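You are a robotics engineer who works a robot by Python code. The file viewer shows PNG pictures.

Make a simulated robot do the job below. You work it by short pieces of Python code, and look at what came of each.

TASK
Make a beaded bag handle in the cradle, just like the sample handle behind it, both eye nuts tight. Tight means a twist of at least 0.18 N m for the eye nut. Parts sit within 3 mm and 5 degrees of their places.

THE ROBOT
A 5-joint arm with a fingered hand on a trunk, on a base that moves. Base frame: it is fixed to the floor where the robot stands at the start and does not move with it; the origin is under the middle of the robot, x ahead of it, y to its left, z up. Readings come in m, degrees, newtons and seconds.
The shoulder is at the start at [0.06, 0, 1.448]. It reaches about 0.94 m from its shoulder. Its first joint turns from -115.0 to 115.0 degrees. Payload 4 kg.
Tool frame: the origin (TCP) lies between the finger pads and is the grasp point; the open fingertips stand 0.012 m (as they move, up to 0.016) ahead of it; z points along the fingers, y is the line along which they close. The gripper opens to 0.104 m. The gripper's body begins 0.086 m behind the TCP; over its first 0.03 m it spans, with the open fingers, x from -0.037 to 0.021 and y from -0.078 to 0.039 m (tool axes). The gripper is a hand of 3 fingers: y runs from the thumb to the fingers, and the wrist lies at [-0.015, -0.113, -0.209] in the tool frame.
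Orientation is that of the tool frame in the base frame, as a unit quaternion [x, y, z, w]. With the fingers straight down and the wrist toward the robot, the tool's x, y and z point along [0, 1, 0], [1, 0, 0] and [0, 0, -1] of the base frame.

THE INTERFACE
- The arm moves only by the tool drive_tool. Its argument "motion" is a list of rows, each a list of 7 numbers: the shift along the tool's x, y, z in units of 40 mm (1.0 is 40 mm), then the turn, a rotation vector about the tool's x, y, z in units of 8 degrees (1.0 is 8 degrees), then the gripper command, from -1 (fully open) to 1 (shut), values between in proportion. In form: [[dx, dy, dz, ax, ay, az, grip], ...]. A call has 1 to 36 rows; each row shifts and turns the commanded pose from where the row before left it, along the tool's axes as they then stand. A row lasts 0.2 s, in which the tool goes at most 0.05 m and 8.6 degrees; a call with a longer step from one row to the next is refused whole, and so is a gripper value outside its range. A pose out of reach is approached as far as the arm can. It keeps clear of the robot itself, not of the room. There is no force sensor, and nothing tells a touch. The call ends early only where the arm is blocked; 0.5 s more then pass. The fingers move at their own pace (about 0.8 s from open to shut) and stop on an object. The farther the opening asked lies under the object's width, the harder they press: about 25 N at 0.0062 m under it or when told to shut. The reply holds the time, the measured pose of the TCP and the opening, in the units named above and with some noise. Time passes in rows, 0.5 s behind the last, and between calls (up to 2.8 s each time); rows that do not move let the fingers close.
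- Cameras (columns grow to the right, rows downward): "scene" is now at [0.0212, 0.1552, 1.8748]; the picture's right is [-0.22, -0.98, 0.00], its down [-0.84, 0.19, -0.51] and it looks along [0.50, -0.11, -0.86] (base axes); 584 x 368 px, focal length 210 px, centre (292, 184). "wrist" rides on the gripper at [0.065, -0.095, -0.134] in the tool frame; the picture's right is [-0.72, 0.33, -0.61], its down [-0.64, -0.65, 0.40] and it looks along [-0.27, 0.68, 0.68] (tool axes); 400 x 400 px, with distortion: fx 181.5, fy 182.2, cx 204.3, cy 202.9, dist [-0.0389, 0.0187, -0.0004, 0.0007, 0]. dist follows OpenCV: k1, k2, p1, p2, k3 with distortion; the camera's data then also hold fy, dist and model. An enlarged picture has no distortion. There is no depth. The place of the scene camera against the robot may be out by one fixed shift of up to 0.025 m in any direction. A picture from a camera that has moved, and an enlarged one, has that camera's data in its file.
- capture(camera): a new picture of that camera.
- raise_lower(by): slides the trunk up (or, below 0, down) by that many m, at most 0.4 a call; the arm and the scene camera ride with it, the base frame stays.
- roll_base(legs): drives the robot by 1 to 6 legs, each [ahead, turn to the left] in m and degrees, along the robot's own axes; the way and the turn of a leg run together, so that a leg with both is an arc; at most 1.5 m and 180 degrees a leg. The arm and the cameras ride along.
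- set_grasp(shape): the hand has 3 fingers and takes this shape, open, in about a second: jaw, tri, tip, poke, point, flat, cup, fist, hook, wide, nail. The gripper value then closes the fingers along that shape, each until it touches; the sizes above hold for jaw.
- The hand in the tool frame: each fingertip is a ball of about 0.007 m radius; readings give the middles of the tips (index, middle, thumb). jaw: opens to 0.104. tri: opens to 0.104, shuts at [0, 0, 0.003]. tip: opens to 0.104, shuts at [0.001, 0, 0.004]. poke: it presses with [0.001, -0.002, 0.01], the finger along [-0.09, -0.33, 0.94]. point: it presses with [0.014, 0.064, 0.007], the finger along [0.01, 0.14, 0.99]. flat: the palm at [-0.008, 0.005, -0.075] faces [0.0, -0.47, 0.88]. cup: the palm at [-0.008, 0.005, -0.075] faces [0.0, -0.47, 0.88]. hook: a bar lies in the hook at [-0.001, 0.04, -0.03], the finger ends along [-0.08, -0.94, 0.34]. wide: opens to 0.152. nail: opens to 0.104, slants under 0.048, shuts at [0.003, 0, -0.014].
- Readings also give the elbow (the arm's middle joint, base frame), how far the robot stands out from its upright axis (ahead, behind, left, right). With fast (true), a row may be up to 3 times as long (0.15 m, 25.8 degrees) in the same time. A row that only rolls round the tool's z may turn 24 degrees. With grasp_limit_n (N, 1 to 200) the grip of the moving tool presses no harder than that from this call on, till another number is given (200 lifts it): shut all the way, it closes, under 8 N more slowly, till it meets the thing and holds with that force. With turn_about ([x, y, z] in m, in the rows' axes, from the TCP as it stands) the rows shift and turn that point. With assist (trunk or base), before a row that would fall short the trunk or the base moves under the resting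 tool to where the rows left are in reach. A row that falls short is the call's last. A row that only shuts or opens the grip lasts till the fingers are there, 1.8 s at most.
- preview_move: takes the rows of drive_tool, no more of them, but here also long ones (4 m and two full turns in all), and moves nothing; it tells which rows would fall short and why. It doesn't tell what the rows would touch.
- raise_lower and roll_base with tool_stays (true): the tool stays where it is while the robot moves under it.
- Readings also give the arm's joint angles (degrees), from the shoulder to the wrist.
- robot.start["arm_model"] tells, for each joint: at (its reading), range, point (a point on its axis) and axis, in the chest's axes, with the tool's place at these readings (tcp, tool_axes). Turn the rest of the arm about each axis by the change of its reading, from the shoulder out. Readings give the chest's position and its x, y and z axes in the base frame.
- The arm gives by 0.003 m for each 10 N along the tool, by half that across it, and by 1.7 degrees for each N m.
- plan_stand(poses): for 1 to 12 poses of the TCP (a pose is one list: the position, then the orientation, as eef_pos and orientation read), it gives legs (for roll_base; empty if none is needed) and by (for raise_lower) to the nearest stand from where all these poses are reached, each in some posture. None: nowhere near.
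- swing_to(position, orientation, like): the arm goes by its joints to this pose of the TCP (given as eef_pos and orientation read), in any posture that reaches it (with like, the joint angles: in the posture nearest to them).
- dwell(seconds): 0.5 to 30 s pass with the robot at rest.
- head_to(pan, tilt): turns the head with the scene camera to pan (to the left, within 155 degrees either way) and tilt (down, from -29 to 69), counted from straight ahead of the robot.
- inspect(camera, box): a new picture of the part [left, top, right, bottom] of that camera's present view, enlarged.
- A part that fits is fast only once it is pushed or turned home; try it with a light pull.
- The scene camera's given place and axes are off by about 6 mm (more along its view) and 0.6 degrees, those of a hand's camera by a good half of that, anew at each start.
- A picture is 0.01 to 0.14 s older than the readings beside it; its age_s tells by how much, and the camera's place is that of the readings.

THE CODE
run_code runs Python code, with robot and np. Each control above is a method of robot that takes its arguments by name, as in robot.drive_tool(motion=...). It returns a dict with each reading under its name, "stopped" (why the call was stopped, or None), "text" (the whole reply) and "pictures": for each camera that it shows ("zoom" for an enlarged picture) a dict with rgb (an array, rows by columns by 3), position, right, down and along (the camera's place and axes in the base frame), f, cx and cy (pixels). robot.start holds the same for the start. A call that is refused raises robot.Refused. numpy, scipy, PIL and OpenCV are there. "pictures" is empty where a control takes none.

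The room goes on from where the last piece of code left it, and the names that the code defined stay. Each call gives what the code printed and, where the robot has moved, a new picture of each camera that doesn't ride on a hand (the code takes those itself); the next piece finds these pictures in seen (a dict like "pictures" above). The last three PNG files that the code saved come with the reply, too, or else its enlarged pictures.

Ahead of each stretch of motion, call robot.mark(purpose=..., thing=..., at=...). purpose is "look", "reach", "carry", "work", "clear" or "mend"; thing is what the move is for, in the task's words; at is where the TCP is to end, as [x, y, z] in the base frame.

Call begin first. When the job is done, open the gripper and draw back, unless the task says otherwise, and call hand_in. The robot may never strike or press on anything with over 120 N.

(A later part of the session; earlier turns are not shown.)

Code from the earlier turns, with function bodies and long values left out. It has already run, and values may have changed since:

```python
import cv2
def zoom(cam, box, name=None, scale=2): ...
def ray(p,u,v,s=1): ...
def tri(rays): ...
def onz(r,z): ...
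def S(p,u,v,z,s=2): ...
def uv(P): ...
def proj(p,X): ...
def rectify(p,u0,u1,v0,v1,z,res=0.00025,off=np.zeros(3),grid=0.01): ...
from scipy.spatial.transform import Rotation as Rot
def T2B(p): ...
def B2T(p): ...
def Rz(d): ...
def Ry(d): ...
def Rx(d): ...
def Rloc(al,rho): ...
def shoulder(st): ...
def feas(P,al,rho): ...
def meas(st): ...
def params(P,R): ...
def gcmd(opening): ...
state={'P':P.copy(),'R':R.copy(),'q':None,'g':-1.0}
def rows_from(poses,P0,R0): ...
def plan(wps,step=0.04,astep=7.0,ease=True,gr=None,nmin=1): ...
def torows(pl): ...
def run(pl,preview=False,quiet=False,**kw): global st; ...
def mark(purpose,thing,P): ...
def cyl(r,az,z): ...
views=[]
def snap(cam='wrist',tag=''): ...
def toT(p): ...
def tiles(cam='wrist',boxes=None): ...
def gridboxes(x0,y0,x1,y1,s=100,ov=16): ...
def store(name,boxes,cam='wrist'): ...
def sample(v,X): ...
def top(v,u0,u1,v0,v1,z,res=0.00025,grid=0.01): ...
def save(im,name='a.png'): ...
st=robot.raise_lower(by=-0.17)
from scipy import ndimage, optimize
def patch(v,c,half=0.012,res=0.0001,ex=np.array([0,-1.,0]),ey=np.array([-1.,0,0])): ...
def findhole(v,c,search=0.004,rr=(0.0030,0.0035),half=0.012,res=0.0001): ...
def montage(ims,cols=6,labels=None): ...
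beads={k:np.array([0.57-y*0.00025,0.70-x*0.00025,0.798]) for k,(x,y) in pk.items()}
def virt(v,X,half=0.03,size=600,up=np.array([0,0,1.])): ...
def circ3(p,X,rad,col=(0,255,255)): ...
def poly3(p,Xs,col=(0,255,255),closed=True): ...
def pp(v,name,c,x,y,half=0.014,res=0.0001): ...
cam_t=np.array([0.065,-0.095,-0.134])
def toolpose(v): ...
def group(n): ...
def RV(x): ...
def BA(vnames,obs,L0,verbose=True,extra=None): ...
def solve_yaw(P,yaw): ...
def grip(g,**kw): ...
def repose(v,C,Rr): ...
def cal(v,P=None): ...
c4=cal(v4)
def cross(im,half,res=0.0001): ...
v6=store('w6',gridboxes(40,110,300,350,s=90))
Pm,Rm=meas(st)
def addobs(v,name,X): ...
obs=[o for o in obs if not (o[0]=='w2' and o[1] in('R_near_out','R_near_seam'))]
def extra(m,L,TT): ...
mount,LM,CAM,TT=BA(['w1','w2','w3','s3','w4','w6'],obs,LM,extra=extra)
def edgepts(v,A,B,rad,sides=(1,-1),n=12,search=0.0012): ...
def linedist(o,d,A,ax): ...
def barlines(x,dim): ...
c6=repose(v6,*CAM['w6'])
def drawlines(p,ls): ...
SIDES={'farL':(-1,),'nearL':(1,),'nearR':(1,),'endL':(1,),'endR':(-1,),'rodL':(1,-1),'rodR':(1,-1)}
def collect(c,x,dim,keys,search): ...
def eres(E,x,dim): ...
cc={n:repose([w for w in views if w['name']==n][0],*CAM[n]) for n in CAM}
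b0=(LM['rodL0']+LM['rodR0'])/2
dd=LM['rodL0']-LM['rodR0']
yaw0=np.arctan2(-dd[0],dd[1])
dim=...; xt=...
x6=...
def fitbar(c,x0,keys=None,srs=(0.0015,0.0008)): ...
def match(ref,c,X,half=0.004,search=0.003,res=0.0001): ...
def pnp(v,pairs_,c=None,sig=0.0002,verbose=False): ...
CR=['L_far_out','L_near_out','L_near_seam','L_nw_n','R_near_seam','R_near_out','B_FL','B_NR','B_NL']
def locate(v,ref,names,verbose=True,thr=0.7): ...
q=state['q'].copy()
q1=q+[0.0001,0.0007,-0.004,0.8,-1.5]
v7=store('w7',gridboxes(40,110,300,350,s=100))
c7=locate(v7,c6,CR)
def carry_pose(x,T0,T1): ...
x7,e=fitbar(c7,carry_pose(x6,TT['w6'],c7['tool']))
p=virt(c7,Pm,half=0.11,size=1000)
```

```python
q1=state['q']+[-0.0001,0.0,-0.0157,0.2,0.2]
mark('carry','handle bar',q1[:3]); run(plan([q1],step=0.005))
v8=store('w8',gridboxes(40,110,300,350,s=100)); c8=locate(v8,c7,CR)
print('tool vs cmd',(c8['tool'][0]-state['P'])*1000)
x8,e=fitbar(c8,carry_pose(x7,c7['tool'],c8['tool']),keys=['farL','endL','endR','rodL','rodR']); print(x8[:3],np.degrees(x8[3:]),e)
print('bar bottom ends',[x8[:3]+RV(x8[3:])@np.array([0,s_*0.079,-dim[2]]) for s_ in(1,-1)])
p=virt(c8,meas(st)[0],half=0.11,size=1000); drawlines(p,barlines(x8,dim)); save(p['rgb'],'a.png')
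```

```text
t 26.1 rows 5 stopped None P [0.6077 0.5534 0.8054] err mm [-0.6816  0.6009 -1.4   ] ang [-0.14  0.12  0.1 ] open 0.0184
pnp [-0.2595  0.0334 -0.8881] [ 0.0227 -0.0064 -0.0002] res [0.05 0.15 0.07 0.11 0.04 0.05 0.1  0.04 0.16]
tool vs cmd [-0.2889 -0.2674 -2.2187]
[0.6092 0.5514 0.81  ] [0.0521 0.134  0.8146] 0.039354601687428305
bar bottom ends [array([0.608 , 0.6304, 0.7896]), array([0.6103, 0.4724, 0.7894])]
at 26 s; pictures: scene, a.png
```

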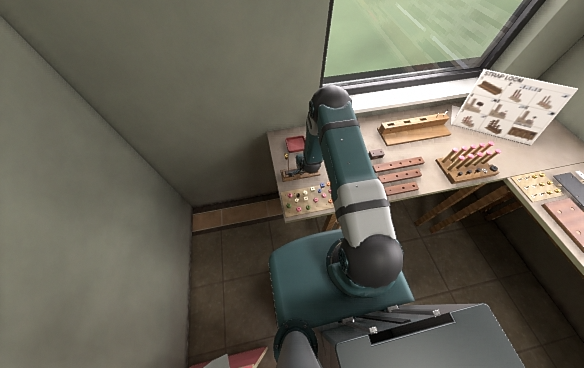

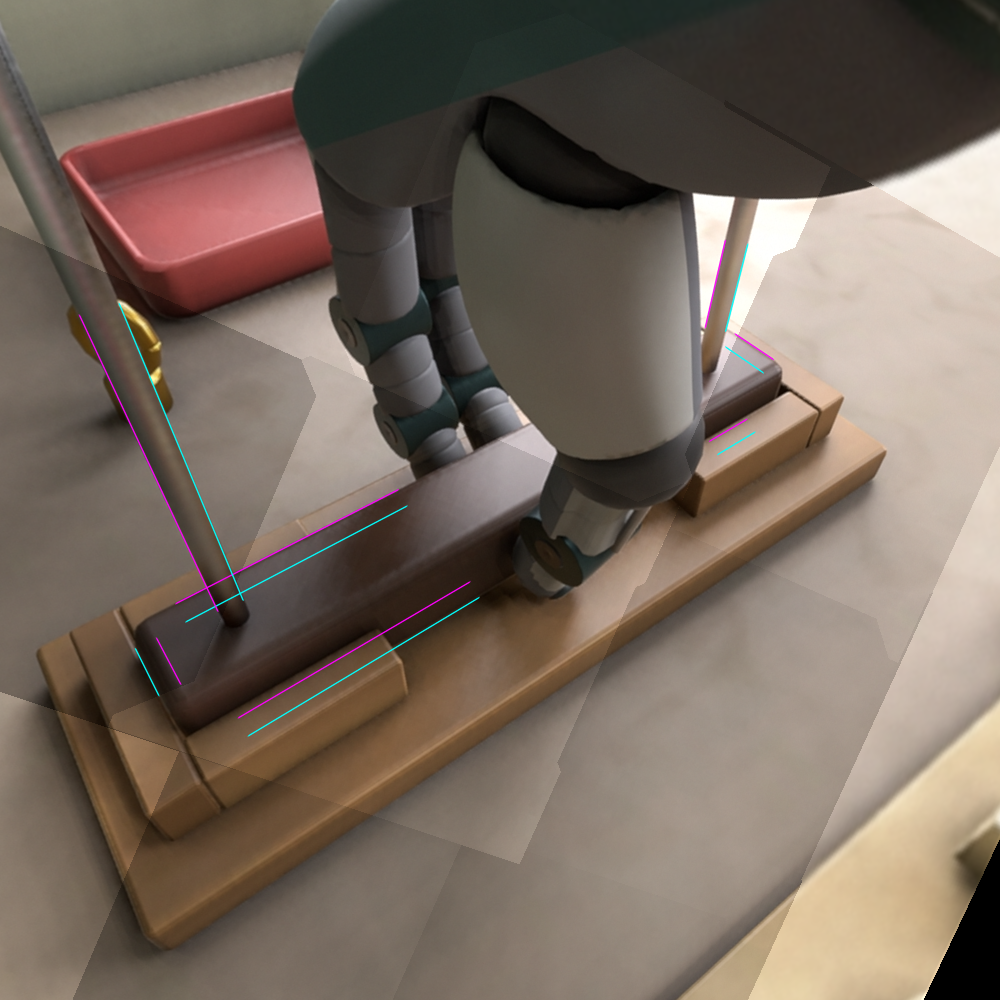

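```python
Lr=xt[:3]+RV(xt[3:])@np.array([0,dim[4]/2,0]); Rr_=xt[:3]+RV(xt[3:])@np.array([0,-dim[4]/2,0])
ims=[]
for n,B in (('w3',Lr),('w2',Lr),('w1',Lr),('w1',Rr_)):
    c=cc[n]; p=virt(c,B+[0,0,0.152],half=0.015,size=450)
    ang=np.linspace(0,2*np.pi,30)
    for h in (0.145,0.157):
        poly3(p,B+np.c_[0.0024*np.cos(ang),0.0024*np.sin(ang),np.full(30,h)])
    ims.append(p['rgb'])
save(montage(ims,4),'a.png')
BD={k:LM[k].copy() for k in beads}
kind=lambda k:'ball' if k[:4] in('pink','gree','crac','crea') else 'cube' if 'cube' in k else 'cyl'
def bdist(k,pts):
    d=pts-np.r_[BD[k][:2],0.7918]
    if kind(k)=='ball': return np.linalg.norm(d,axis=1)-0.011
    if kind(k)=='cyl': e=np.c_[np.linalg.norm(d[:,:2],axis=1)-0.008,np.abs(d[:,2])-0.009]
    else: e=np.abs(d)-0.009
    return np.linalg.norm(np.maximum(e,0),axis=1)+np.minimum(e.max(1),0)
def clear(k,others,psi,op):
    P=np.r_[BD[k][:2],0.797]; R0_=feas(P,37,0); y0=np.degrees(np.arctan2(R0_[1,1],R0_[0,1])); R=feas(P,*solve_yaw(P,y0+psi))
    P=P-R@np.array([-0.002,0,0]); t=np.linspace(0,0.02,9)[:,None]; out=[]
    for x,sg,rad,sl in((0.0063,1,0.007,0.6),(-0.0107,1,0.007,0.6),(0,-1,0.008,0.7)):
        pts=np.array([x,sg*(op/2+0.007),0.0035])+t*np.array([0,sg*sl,-np.sqrt(1-sl*sl)])
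        pts=P+pts@R.T
        out+=[(bdist(o,pts).min()-rad,o) for o in others if o!=k]
    return min(out)
OP={'ball':0.029,'cyl':0.024,'cube':0.027}
for k in BD:
    print(k.ljust(10),BD[k][:2],[(psi,round(c[0]*1000,1),c[1]) for psi in(-10,0,10) for c in [clear(k,BD,psi,OP[kind(k)])]])
```

```text
pink1      [0.4846 0.6307] [(-10, np.float64(9.0), 'green1'), (0, np.float64(7.6), 'ccyl1'), (10, np.float64(3.2), 'ccyl1')]
black1     [0.4769 0.5911] [(-10, np.float64(-6.5), 'ccyl1'), (0, np.float64(-2.5), 'ccyl1'), (10, np.float64(1.6), 'ccyl1')]
creamball  [0.483 0.556] [(-10, np.float64(-9.1), 'ccube1'), (0, np.float64(-9.9), 'ccube1'), (10, np.float64(-9.9), 'ccube1')]
ccube2     [0.4944 0.5151] [(-10, np.float64(14.6), 'creamball'), (0, np.float64(12.4), 'cracked'), (10, np.float64(11.1), 'cracked')]
bcubeF     [0.506  0.4614] [(-10, np.float64(-6.1), 'bcyl'), (0, np.float64(-2.5), 'bcyl'), (10, np.float64(1.8), 'bcyl')]
orF        [0.5073 0.4295] [(-10, np.float64(4.7), 'pink4'), (0, np.float64(1.4), 'pink4'), (10, np.float64(-1.3), 'pink4')]
gcube      [0.4839 0.3826] [(-10, np.float64(9.8), 'black2'), (0, np.float64(5.8), 'black2'), (10, np.float64(2.2), 'black2')]
green1     [0.4312 0.6462] [(-10, np.float64(8.4), 'pink1'), (0, np.float64(11.1), 'pink1'), (10, np.float64(14.8), 'pink1')]
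ccyl1      [0.4489 0.6047] [(-10, np.float64(-9.0), 'black1'), (0, np.float64(-6.7), 'black1'), (10, np.float64(-2.7), 'black1')]
ccube1     [0.4492 0.5598] [(-10, np.float64(-4.4), 'creamball'), (0, np.float64(-5.1), 'creamball'), (10, np.float64(-6.5), 'creamball')]
bcyl       [0.479  0.4834] [(-10, np.float64(-7.6), 'bcubeF'), (0, np.float64(-7.1), 'bcubeF'), (10, np.float64(-3.5), 'bcubeF')]
pink4      [0.467 0.43 ] [(-10, np.float64(-0.8), 'orF'), (0, np.float64(-3.5), 'orF'), (10, np.float64(-3.3), 'orF')]
pink3      [0.4494 0.47  ] [(-10, np.float64(0.8), 'bcyl'), (0, np.float64(-2.9), 'bcyl'), (10, np.float64(-7.5), 'bcyl')]
cracked    [0.4341 0.5145] [(-10, np.float64(6.9), 'bcyl'), (0, np.float64(9.5), 'bcyl'), (10, np.float64(12.7), 'ccube2')]
pink2      [0.4039 0.6044] [(-10, np.float64(2.1), 'ccyl1'), (0, np.float64(1.1), 'ccyl1'), (10, np.float64(0.9), 'ccyl1')]
green2     [0.4039 0.5597] [(-10, np.float64(0.3), 'ccube1'), (0, np.float64(0.4), 'ccube1'), (10, np.float64(0.4), 'ccube1')]
orN        [0.4144 0.4473] [(-10, np.float64(-5.0), 'ccyl2'), (0, np.float64(-0.7), 'ccyl2'), (10, np.float64(3.3), 'ccyl2')]
ccyl2      [0.4316 0.417 ] [(-10, np.float64(-1.2), 'black2'), (0, np.float64(-2.5), 'bcubeN'), (10, np.float64(-5.3), 'bcubeN')]
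black2     [0.4376 0.3863] [(-10, np.float64(3.1), 'ccyl2'), (0, np.float64(2.8), 'gcube'), (10, np.float64(1.5), 'gcube')]
bcubeN     [0.3937 0.4172] [(-10, np.float64(-0.2), 'ccyl2'), (0, np.float64(-4.0), 'ccyl2'), (10, np.float64(-5.2), 'ccyl2')]
at 26 s; pictures: a.png
```

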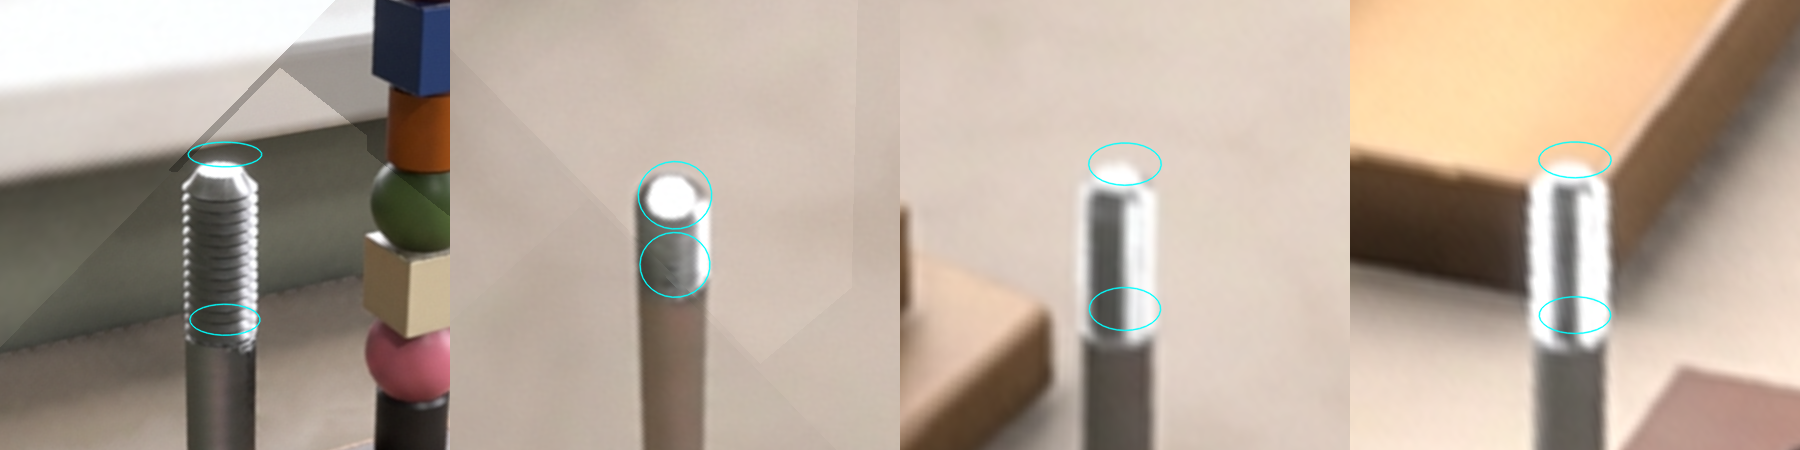

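```python
for c,x in((c7,x7),(c8,x8)):
    P_,R_=c['tool']; print('bar mid in tool',R_.T@(x[:3]+RV(x[3:])@np.array([0,0,-0.008])-P_)*1000)
Y0=0.0028  # where the pads' midplane lies in the camera-calibrated tool frame
q=state['q'].copy()
mark('carry','handle bar',q[:3]-[0,0,0.0012])
q1=q-[0,0,0.0012,0,0]
run([(q1,1.0),(q1,gcmd(0.034))])
v9=store('w9',gridboxes(40,110,300,350,s=100)); c9=locate(v9,c8,CR)
print('tool vs cmd',(c9['tool'][0]-state['P'])*1000, st['fingertips'])
x9,e=fitbar(c9,x8-[0,0,0.0012,0,0,0],keys=['farL','endL','endR','rodL']); print(x9[:3],np.degrees(x9[3:]),e)
p=virt(c9,meas(st)[0],half=0.11,size=1000); drawlines(p,barlines(x9,dim)); save(p['rgb'],'a.png')
```

```text
bar mid in tool [-1.2527  1.5417  3.1733]
bar mid in tool [-1.1105  1.0428  2.6523]
t 27.5 rows 2 stopped None P [0.608  0.5535 0.8031] err mm [-0.3718  0.6643 -2.5   ] ang [-0.04  0.06  0.1 ] open 0.0371
pnp [-0.0095 -0.8087  0.032 ] [-0.0217  0.005  -0.012 ] res [0.09 0.37 0.05 0.16 0.02 0.02 0.08 0.05 0.05]
tool vs cmd [-0.1467 -0.1905 -2.4098] [[0.0059, 0.0239, 0.0045], [-0.0108, 0.0242, 0.0038], [0.0, -0.0271, 0.0013]]
[0.6094 0.5513 0.8101] [ 0.1625 -0.5537  0.7633] 0.03692263246322762
at 27 s; pictures: scene, a.png
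```

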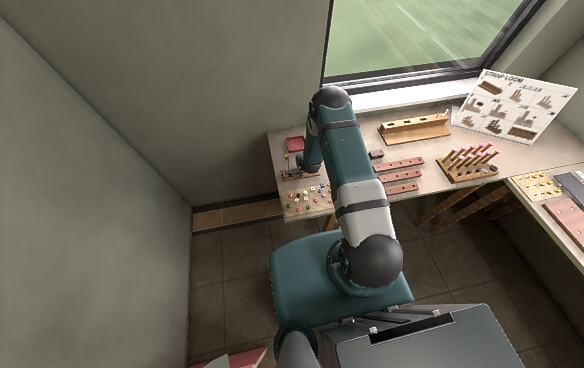

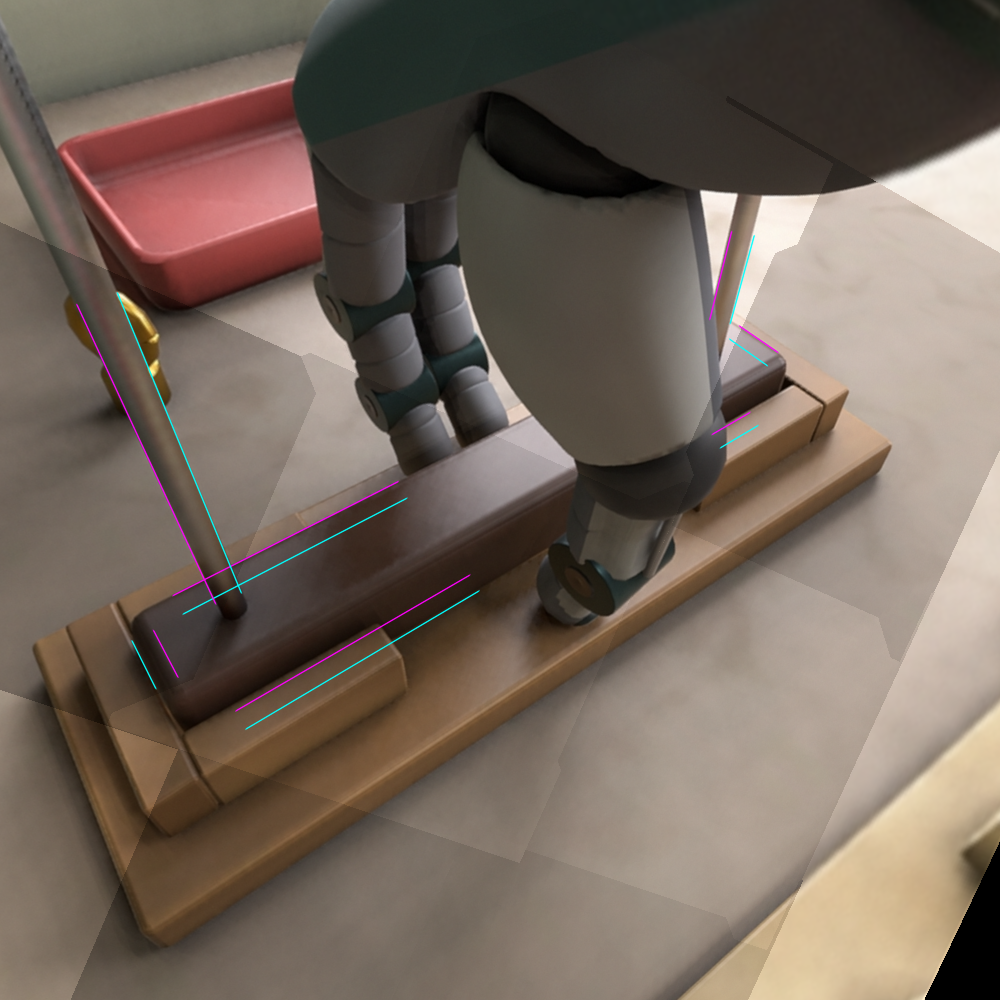

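```python
E0=np.array([-0.0013,0.0020,0.0027])   # true TCP in the camera-calibrated tool frame
ZB=LM['pink1'][2]   # top of the beads on the board
BIAS=np.array([0.0,0.0,-0.0024])
def beadpose(k,psi=0,yaw=None,al_add=0,h=None,dy=0,dx=0):
    """calibrated-tool target for gripping bead k"""
    kd=kind(k); h=h or {'cyl':0.013,'cube':0.0125,'ball':0.0112}[kd]
    C=np.r_[BD[k][:2],ZB-0.018+h]
    R0_=feas(C,37,0); y0=np.degrees(np.arctan2(R0_[1,1],R0_[0,1]))
    a=solve_yaw(C,y0+psi if yaw is None else yaw); a[0]+=al_add
    off_=np.array([-0.0020+dx,{'cyl':0.0011,'cube':-0.0003,'ball':0.0008}[kd]+dy,0.0035])+E0
    P=C.copy()
    for i in range(3): P=C-feas(P,*a)@off_
    return P,a
def toolbox(X,v=None,s=70):
    b=toT(snap()) if v is None else v; c=proj(b,X)[0]
    x=int(np.clip(c[0]-s/2,0,400-s)); y=int(np.clip(c[1]-s/2,0,400-s)); return [x,y,x+s,y+s]
def look(name,pts,s=70):
    base=toT(snap()); boxes=[]
    for X in pts:
        if (np.asarray(X)-base['position'])@base['along']<0.02: continue
        c=proj(base,X)[0]
        if not(5<c[0]<395 and 5<c[1]<395): continue
        if any(b[0]+14<c[0]<b[2]-14 and b[1]+14<c[1]<b[3]-14 for b in boxes): continue
        boxes.append(toolbox(X,base,s))
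    v={'name':name,'base':base,'tiles':tiles('wrist',boxes),'cam':'wrist','meas':meas(st),'cmd':(state['P'].copy(),state['R'].copy())}
    return v
k='black2'; Pb,ab=beadpose(k,psi=0); print(Pb,ab)
Ph=Pb-BIAS+[0,0,0.022]
q=state['q']
pl=plan([[q[0]-0.002,q[1],0.835,37.5,-0.5],[0.555,0.545,0.856,37,0],[0.47,0.44,0.85,*ab],[*Ph,*ab]],step=0.04)
pl=[(qq,g if i<3 else gcmd(0.024)) for i,(qq,g) in enumerate(pl)]
print(run(pl,preview=True).split('\n')[0])
mark('reach','black cylinder bead',Ph); run(pl); print(st['fingertips'])
v=look('h',[BD[k],meas(st)[0]]+[BD[j] for j in BD if np.linalg.norm(BD[j]-BD[k])<0.13]); c=cal(v)
save(virt(c,BD[k],half=0.06,size=900)['rgb'],'a.png'); save(top(c,0.39,0.54,0.34,0.54,ZB,res=0.0002),'b.png')
```

```text
[0.4362 0.3907 0.802 ] [37.0002 -0.    ]
every row is in reach
t 29.9 rows 9 stopped None P [0.4361 0.3891 0.8244] err mm [-0.158  -1.6003 -2.0106] ang [-0.01  0.16 -0.  ] open 0.0245
[[0.0066, 0.0191, 0.003], [-0.0113, 0.0198, 0.0034], [-0.0002, -0.0189, 0.0035]]
at 30 s; pictures: scene, a.png, b.png
```

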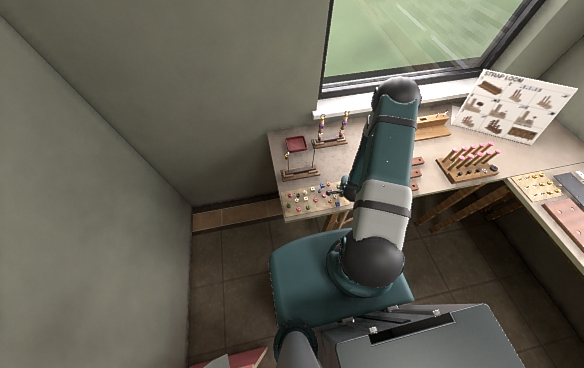

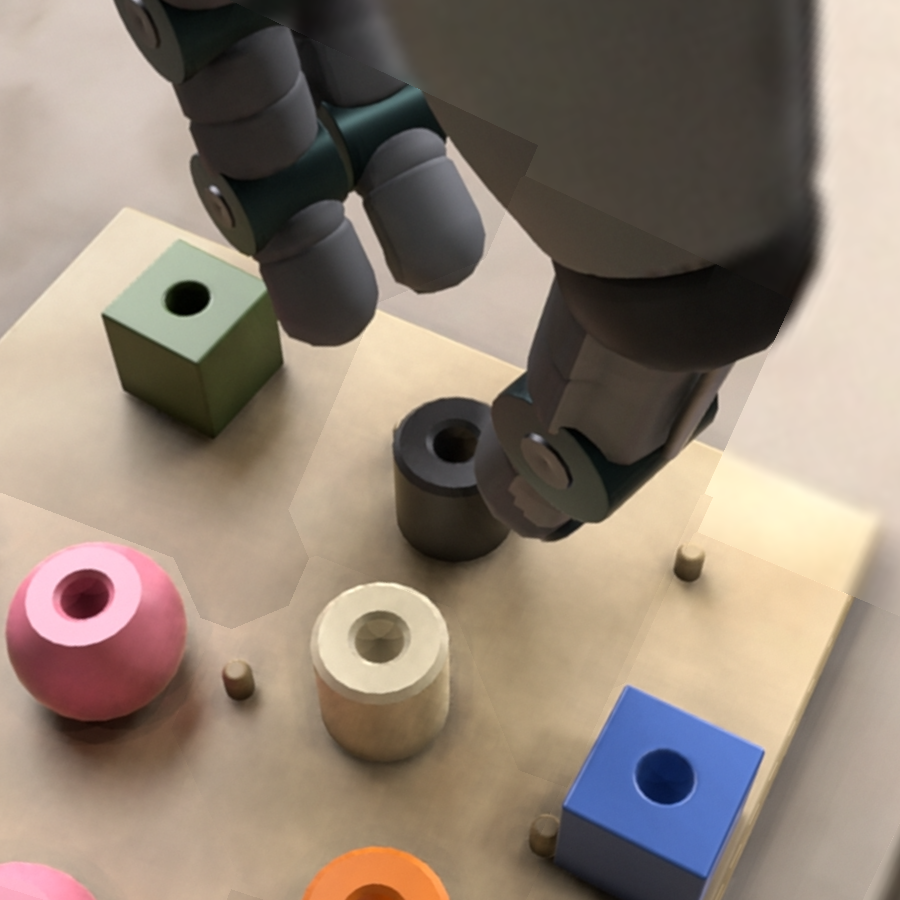

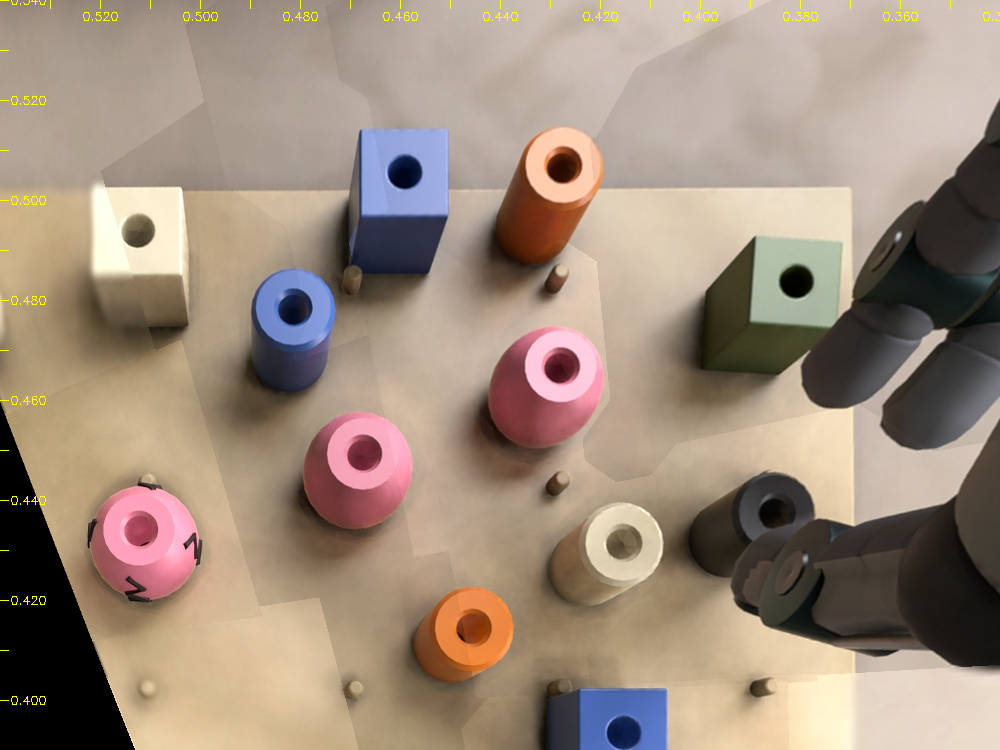

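```python
onboard=set(BD)
def hidden(c,X,margin=0.004):
    """is X behind the fingers, thumb or hand body?"""
    P_,R_=c['tool']; o=R_.T@(c['base']['position']-P_); x=R_.T@(np.asarray(X)-P_); d=x-o; D=np.linalg.norm(d); d/=D
    tp=np.array(st['fingertips'])+E0
    sp=[(tp[0],.007),(tp[1],.007),(tp[2],.008),(tp[0]+[0,.009,-.012],.009),(tp[1]+[0,.009,-.012],.009),(tp[0]+[0,.013,-.03],.009),(tp[1]+[0,.013,-.03],.009),(tp[2]+[0,-.012,-.012],.010),(tp[2]+[0,-.016,-.03],.011),(np.array([-.003,-.036,-.05]),.017),(np.array([-.003,-.032,-.075]),.02),(np.array([-.008,-.02,-.1]),.035),(np.array([-.015,-.07,-.14]),.045)]
    return any((s-o)@d<D and np.linalg.norm(np.cross(s-o,d))<r_+margin*((s-o)@d)/D for s,r_ in sp)
def locate_board(v,verbose=True,maxd=0.14,skip=()):
    c=cal(v); pr=[]; ks=[]
    for j in sorted(onboard):
        X=BD[j]
        if j in skip or np.linalg.norm(X[:2]-c['tool'][0][:2])>maxd or hidden(c,X): continue
        if not any((lambda px:(px.min()>25 and px.max()<375))(proj(t,X)[0]) for t in v['tiles']): continue
        Y,rr,s,im=findhole(c,X,search=0.0035,rr=(0.0031,0.0036),half=0.009); pr.append((X,Y)); ks.append(j)
    if verbose: print(ks)
    return pnp(v,pr,c,verbose=verbose)
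c=locate_board(v); err=c['tool'][0]-state['P']; print('tool vs cmd',err*1000)
Pg=Pb-err; print(Pg, state['P'])
mark('reach','black cylinder bead',Pg)
run(plan([[*Pg,*ab]],step=0.009))
v=look('g',[BD[k],meas(st)[0]]+[BD[j] for j in onboard if np.linalg.norm(BD[j]-BD[k])<0.11]); c=locate_board(v); print('tool vs target',(c['tool'][0]-Pb)*1000)
save(virt(c,BD[k],half=0.04,size=800)['rgb'],'a.png')
```

```text
['bcubeF', 'bcubeN', 'bcyl', 'ccyl2', 'cracked', 'gcube', 'orF', 'orN', 'pink3', 'pink4']
pnp [-0.3211  2.357   0.8045] [0.002  0.0102 0.0327] res [0.05 0.42 0.16 0.18 0.16 0.08 0.14 0.14 0.5  0.23]
tool vs cmd [-0.2271  0.4268 -1.2157]
[0.4365 0.3902 0.8032] [0.4362 0.3907 0.8264]
t 31.0 rows 4 stopped None P [0.4366 0.391  0.8016] err mm [ 0.1273  0.7389 -1.6263] ang [-0.01  0.16  0.04] open 0.0245
['bcubeF', 'bcubeN', 'bcyl', 'black2', 'ccyl2', 'gcube', 'orF', 'orN', 'pink3', 'pink4']
pnp [-0.846   0.5465  0.2593] [-0.0077  0.0224  0.035 ] res [0.11 0.35 0.09 0.07 0.73 0.09 0.16 0.17 0.52 0.22]
tool vs target [ 0.2049  0.1848 -0.195 ]
at 31 s; pictures: scene, a.png
```

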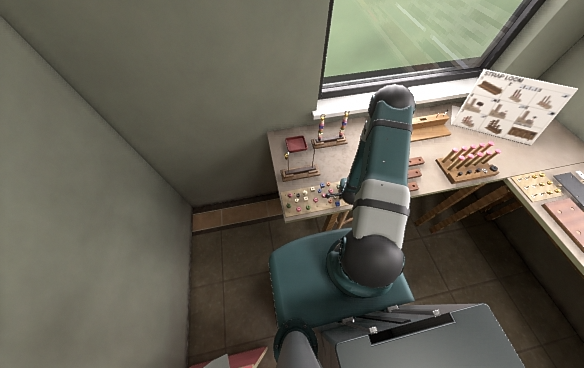

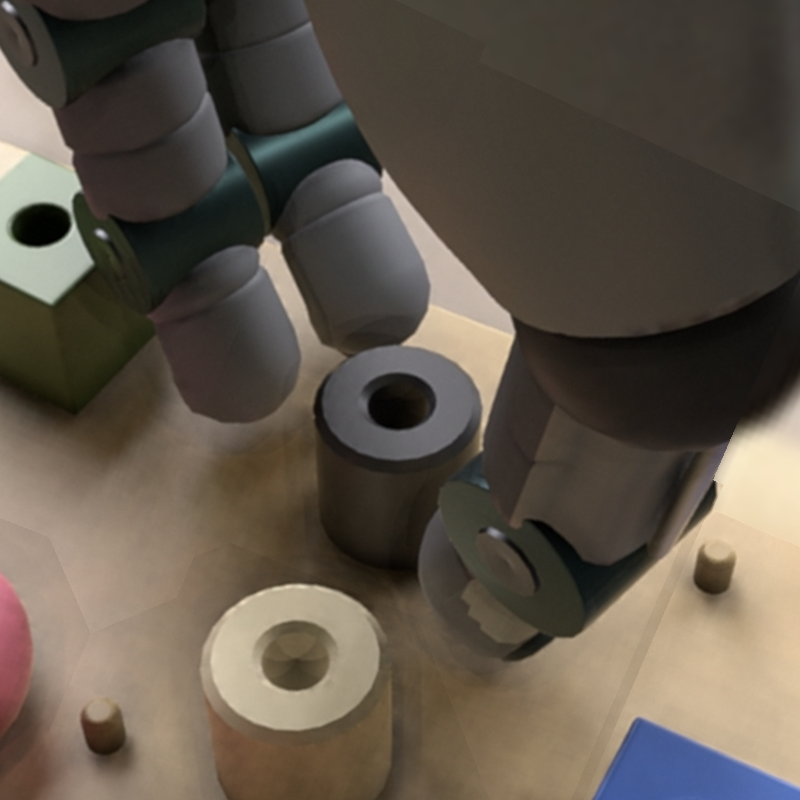

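```python
grip(1.0,grasp_limit_n=8); print(st['fingertips'])
onboard.discard(k)
v=look('g',[BD[k],meas(st)[0]]+[BD[j] for j in onboard if np.linalg.norm(BD[j]-BD[k])<0.11]); cg=locate_board(v)
Y,rr,s,im=findhole(cg,BD[k],search=0.004,rr=(0.0031,0.0036)); print(Y,Y-BD[k],rr,s, 'in tool',cg['tool'][1].T@(Y-cg['tool'][0])*1000)
save(virt(cg,BD[k],half=0.04,size=800)['rgb'],'a.png'); save(cv2.resize(im,None,fx=2,fy=2),'b.png')
```

```text
t 32.5 rows 1 stopped None P [0.4365 0.391  0.8017] err mm [-0.0093  0.7755 -1.5263] ang [-0.01  0.16  0.04] open 0.0109
[[0.0065, 0.0106, 0.004], [-0.0106, 0.0097, 0.0042], [0.0003, -0.0132, 0.0021]]
['bcubeF', 'bcubeN', 'bcyl', 'ccyl2', 'gcube', 'orF', 'orN', 'pink3', 'pink4']
pnp [-0.9343  0.5661  0.2992] [-0.0024  0.0156  0.0251] res [0.08 0.41 0.12 0.31 0.08 0.14 0.13 0.49 0.19]
[0.4384 0.385  0.8008] [ 0.0008 -0.0013  0.    ] 0.003533399328479607 0.7488099622107437 in tool [-4.354   4.581   1.1351]
at 33 s; pictures: scene, a.png, b.png
```

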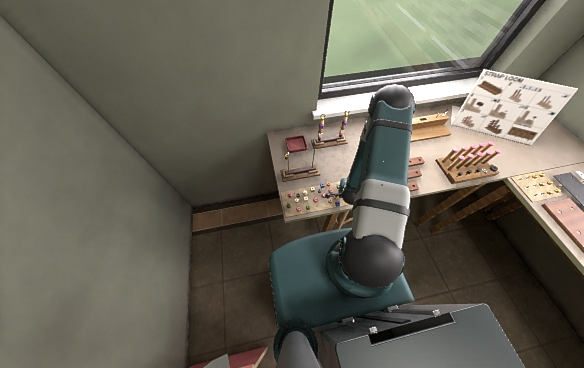

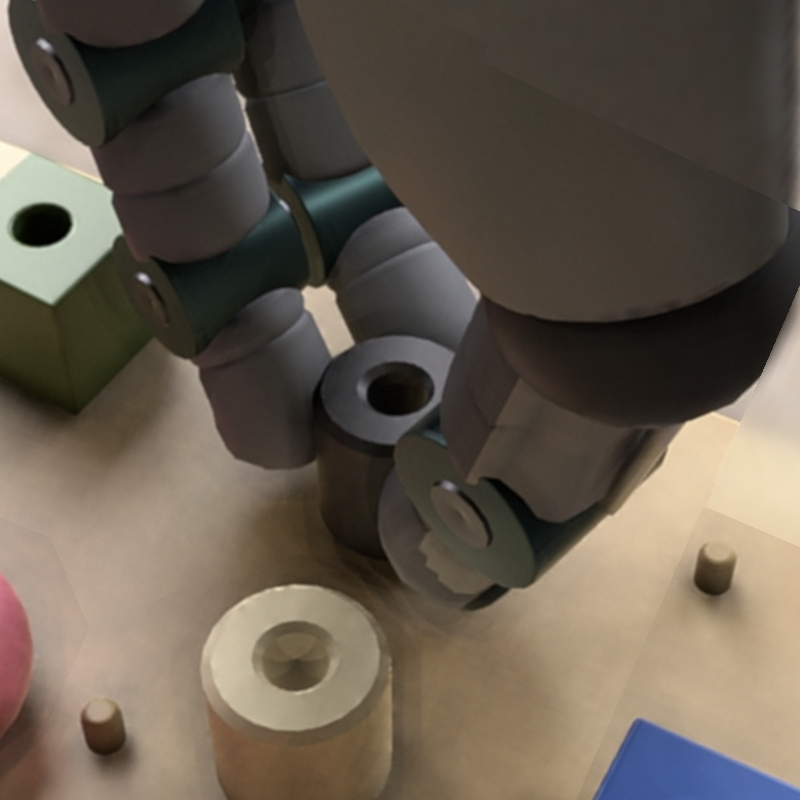

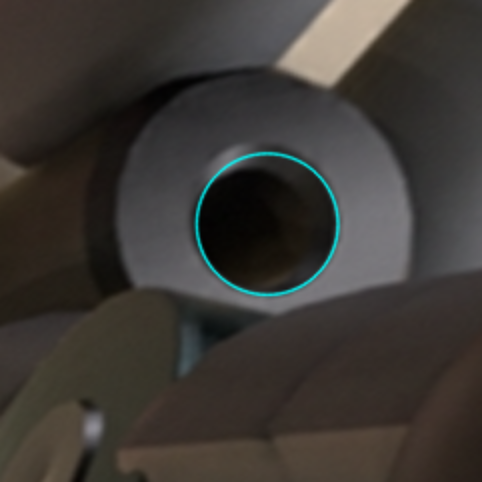

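```python
def ringpts(c,C,rad,n=np.array([0,0,1.]),search=0.0006,N=90,sig=1.5):
    e1=np.cross(n,[0,1.,0]); e1/=np.linalg.norm(e1); e2=np.cross(n,e1)
    ang=np.linspace(0,2*np.pi,N,endpoint=False); t=np.arange(-search,search+1e-9,0.00003)
    dirs=np.cos(ang)[:,None]*e1+np.sin(ang)[:,None]*e2
    G=C+dirs[:,None,:]*(rad+t)[None,:,None]
    col=np.log(sample(c,G).astype(float)+15); col=ndimage.gaussian_filter1d(col,0.7,axis=0,mode='wrap')
    g=np.linalg.norm(ndimage.gaussian_filter1d(col,sig*2,axis=1,order=1),axis=2); i=g.argmax(1); ok=(i>2)&(i<len(t)-3)
    return C+dirs*(rad+t[i])[:,None],ok,g.max(1),ang
def fitcircle(P_,r0):
    f=lambda x:(np.linalg.norm(P_[:,:2]-x[:2],axis=1)-x[2])/0.00005
    s=optimize.least_squares(f,np.r_[P_[:,:2].mean(0),r0],loss='cauchy',x_scale=1e-4); return s.x,(np.abs(s.fun)<2).mean()
ims=[]
for cv_,C in ((c,findhole(c,BD[k],rr=(0.0033,0.0037))[0]),(cg,Y)):
    im=np.ascontiguousarray(patch(cv_,C,half=0.012,res=0.00004))
    for rad in (0.0036,0.0072):
        Pp,ok,g,ang=ringpts(cv_,C,rad)
        ok&=g>0.006
        f=lambda x:(np.linalg.norm(Pp[ok,:2]-x[:2],axis=1)-x[2])/0.00005
        s=optimize.least_squares(f,np.r_[C[:2],rad],loss='cauchy',x_scale=1e-4); print(rad,s.x*1000,ok.sum(),(np.abs(s.fun)<2).sum())
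        for X in Pp[ok]: cv2.circle(im,(int(300-(X[1]-C[1])/0.00004),int(300-(X[0]-C[0])/0.00004)),1,(0,255,255),-1)
    ims.append(im)
save(montage(ims,2),'a.png')
```

```text
0.0036 [437.6248 386.4928   3.6416] 90 62
0.0072 [437.6768 386.5499   7.5559] 90 72
0.0036 [438.4521 385.0566   3.5246] 90 64
0.0072 [438.6894 385.2674   7.34  ] 77 51
at 33 s; pictures: a.png
```

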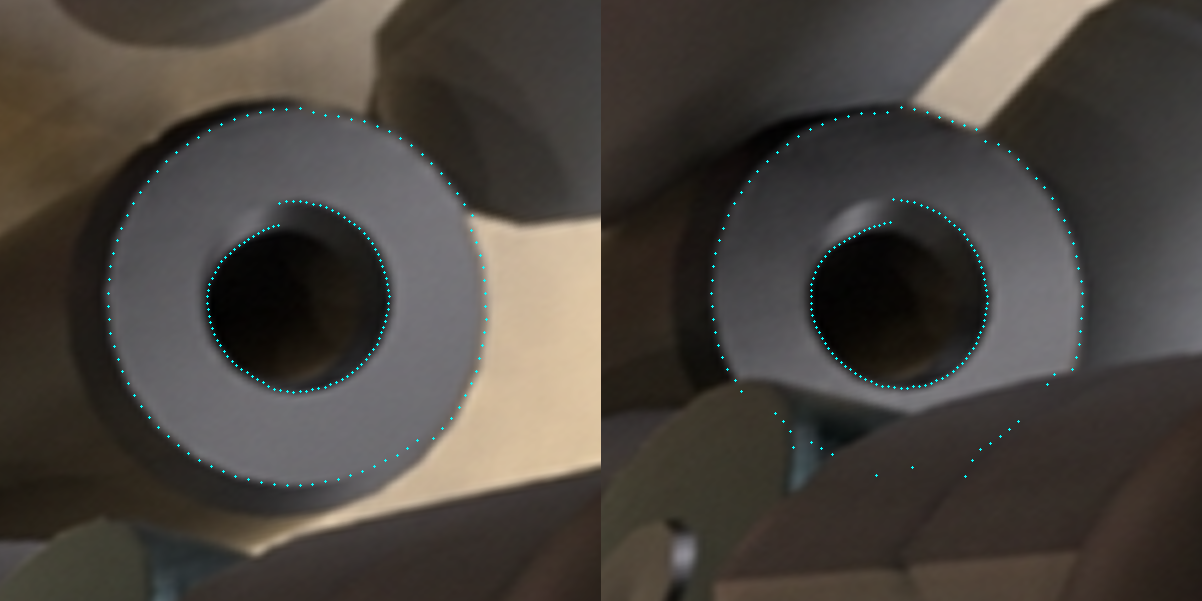

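```python
rodL=x9[:3]+RV([0,0,x9[5]])@np.array([0,dim[4]/2,0.156]); rodR=x9[:3]+RV([0,0,x9[5]])@np.array([0,-dim[4]/2,0.156]); print(rodL,rodR)
bt=np.array([-0.0041,0.00425,0.0006]); bb=np.array([-0.00385,0.00385,0.0186])
def over(tip,b_tool,a,h):
    P=np.array(tip,float)
    for i in range(3): P=np.asarray(tip)+[0,0,h]-feas(P,*a)@b_tool
    return P
Ph=over(rodL+[-0.002,-0.010,0],bb,ab,0.016)-BIAS
q=state['q']
pl=plan([[q[0],q[1],q[2]+0.025,*ab],[0.475,0.455,0.925,*ab],[0.555,0.56,1.005,*ab],[*Ph,*ab]],step=0.042)
print(run(pl,preview=True).split('\n')[0])
mark('carry','black cylinder bead',Ph); run(pl); print(st['fingertips'])
v=look('r',[meas(st)[0],rodL,rodR,rodL-[0,0,0.05],rodL-[0,0,0.156],rodR-[0,0,0.156]]+[LM[j] for j in CR]); c=cal(v)
save(virt(c,rodL+[0,0,0.015],half=0.04,size=800)['rgb'],'a.png')
save(top(c,0.56,0.67,0.43,0.67,0.8023,res=0.0002),'b.png')
save(cv2.resize(v['base']['rgb'],(800,800),interpolation=cv2.INTER_CUBIC),'c.png')
```

```text
[0.6085 0.6134 0.9661] [0.6102 0.4891 0.9661]
every row is in reach
t 35.4 rows 11 stopped None P [0.6029 0.6084 1.0006] err mm [ 0.519   1.4319 -2.501 ] ang [ 0.15  0.05 -0.1 ] open 0.0094
[[0.0058, 0.0095, 0.0039], [-0.0106, 0.0097, 0.0042], [0.0012, -0.0118, 0.0015]]
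at 35 s; pictures: scene, a.png, b.png, c.png
```

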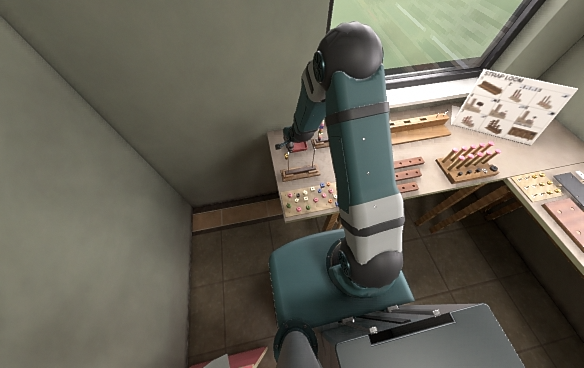

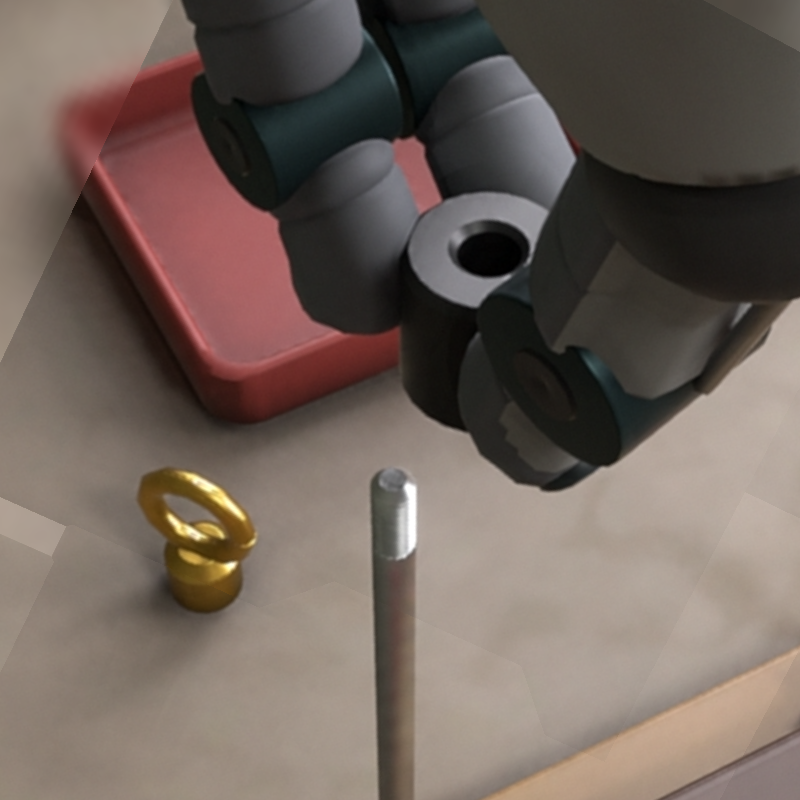

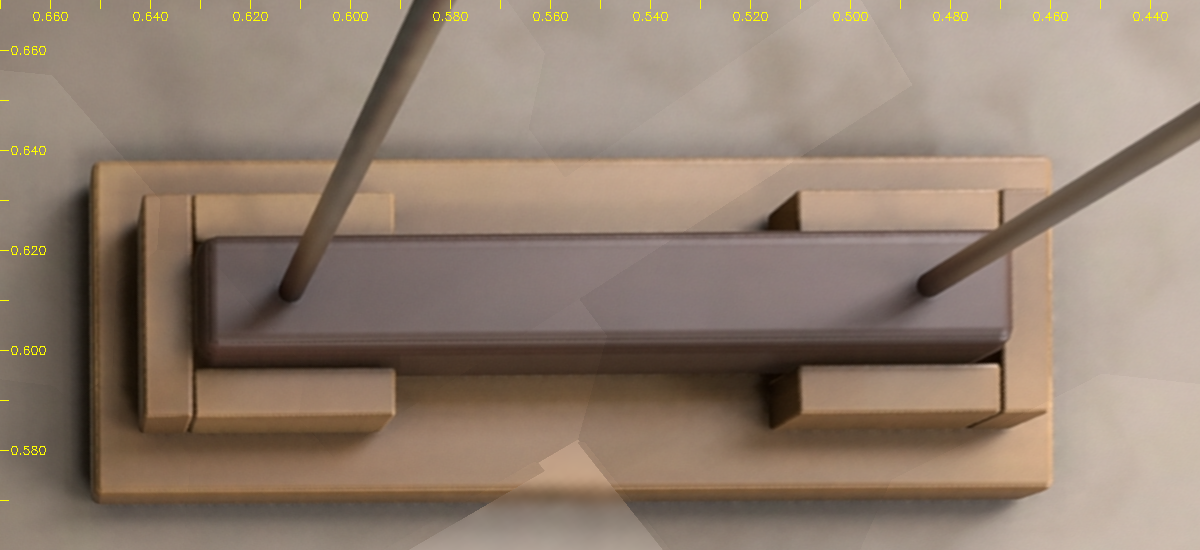

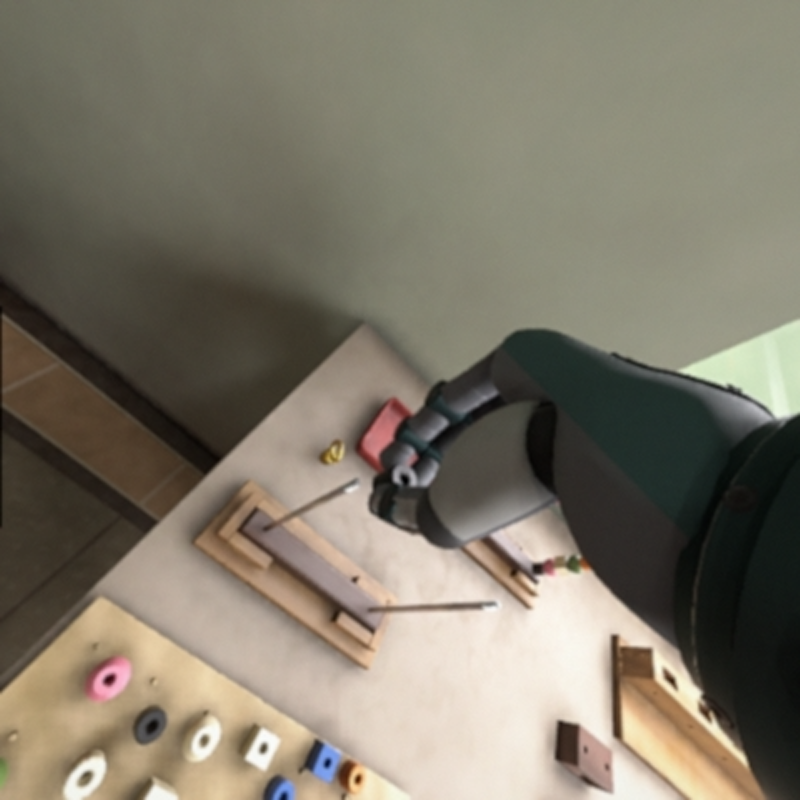

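```python
v['tiles']+=tiles('wrist',gridboxes(30,330,200,400,s=70)+[toolbox(rodL-[0,0,0.1],v['base']),toolbox(rodR-[0,0,0.08],v['base'])]); c=cal(v)
pk={'L_far_out':(143,196),'L_far_seam':(193,196),'L_near_out':(144,415),'L_near_seam':(194,415),'L_near_in':(195,369),'L_nw_f':(395,368),'L_nw_n':(395,414),'L_fw_f':(393,193),'R_fw_f':(801,191),'R_far_seam':(1001,189),'R_near_in':(1001,364),'R_near_seam':(1001,411),'R_near_out':(1049,410),'B_FL':(94,164),'B_FR':(1050,157),'B_NR':(1052,485)}
pr=[(LM[j],np.array([0.67-y*0.0002,0.67-x*0.0002,0.8023])) for j,(x,y) in pk.items()]
for j in ('pink1','black1','creamball','ccube2','bcubeF','orF','ccyl1'):
    pr.append((BD[j],findhole(c,BD[j],search=0.0035,rr=(0.0031,0.0036),half=0.009)[0]))
c=pnp(v,pr,c,verbose=True); print('tool vs cmd',(c['tool'][0]-state['P'])*1000); refL=c
def rodfit(c,tip,lo=0.10,hi=0.014):
    """sideways miss of a vertical rod in view c (mm) at its lower and upper part"""
    E=edgepts(c,tip-[0,0,lo],tip-[0,0,hi],0.0024,n=12,search=0.002); o=c['base']['position']
    D=np.array([e[0] for e in E]); s=np.array([e[1] for e in E]); d=linedist(o,D,tip,np.array([0,0,1.]))
    return (np.median(d[s>0])+np.median(d[s<0]))/2*1000,(np.median(d[s>0])-np.median(d[s<0]))/2*1000
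print(rodfit(c,rodL,0.145,0.10),rodfit(c,rodL,0.05,0.014),rodfit(c,rodR,0.145,0.10),rodfit(c,rodR,0.05,0.014))
ims=[]
ang=np.linspace(0,2*np.pi,40); ring=lambda C,r_,R=np.eye(3): C+np.c_[r_*np.cos(ang),r_*np.sin(ang),0*ang]@R.T
for tip in (rodL,rodR):
    p=virt(c,tip,half=0.01,size=500); poly3(p,ring(tip,0.0015)); poly3(p,ring(tip-[0,0,0.012],0.0025)); ims.append(p['rgb'])
for foot in (rodL-[0,0,0.156],rodR-[0,0,0.156]):
    p=virt(c,foot,half=0.01,size=500); poly3(p,ring(foot,0.0024)); ims.append(p['rgb'])
save(montage(ims,4),'a.png')
P_,R_=c['tool']; Ct=P_+R_@bt; Cb=P_+R_@bb
p=virt(c,(Ct+Cb)/2,half=0.02,size=900)
for C,r_ in ((Ct,0.00364),(Ct,0.00755),(Ct-[0,0,0.001],0.0084),(Cb+[0,0,0.001],0.0084),(Cb,0.00755)): poly3(p,ring(C,r_))
save(p['rgb'],'b.png')
```

```text
pnp [ 0.2041 -0.1429 -0.3518] [ 0.0059  0.0302 -0.02  ] res [0.39 0.22 0.35 0.13 0.11 0.31 0.36 0.13 0.33 0.15 0.06 0.15 0.18 0.36 0.08 0.15 0.05 0.1  0.6  0.06 0.11 0.47 0.09]
tool vs cmd [ 0.9554  0.8453 -2.5959]
(np.float64(-0.2598341169981703), np.float64(2.4194686635493987)) (np.float64(-0.5296601038804315), np.float64(2.409419376914102)) (np.float64(-0.019995897594264622), np.float64(2.419834494855472)) (np.float64(-0.25994646491960327), np.float64(2.4198288000677852))
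at 35 s; pictures: a.png, b.png
```

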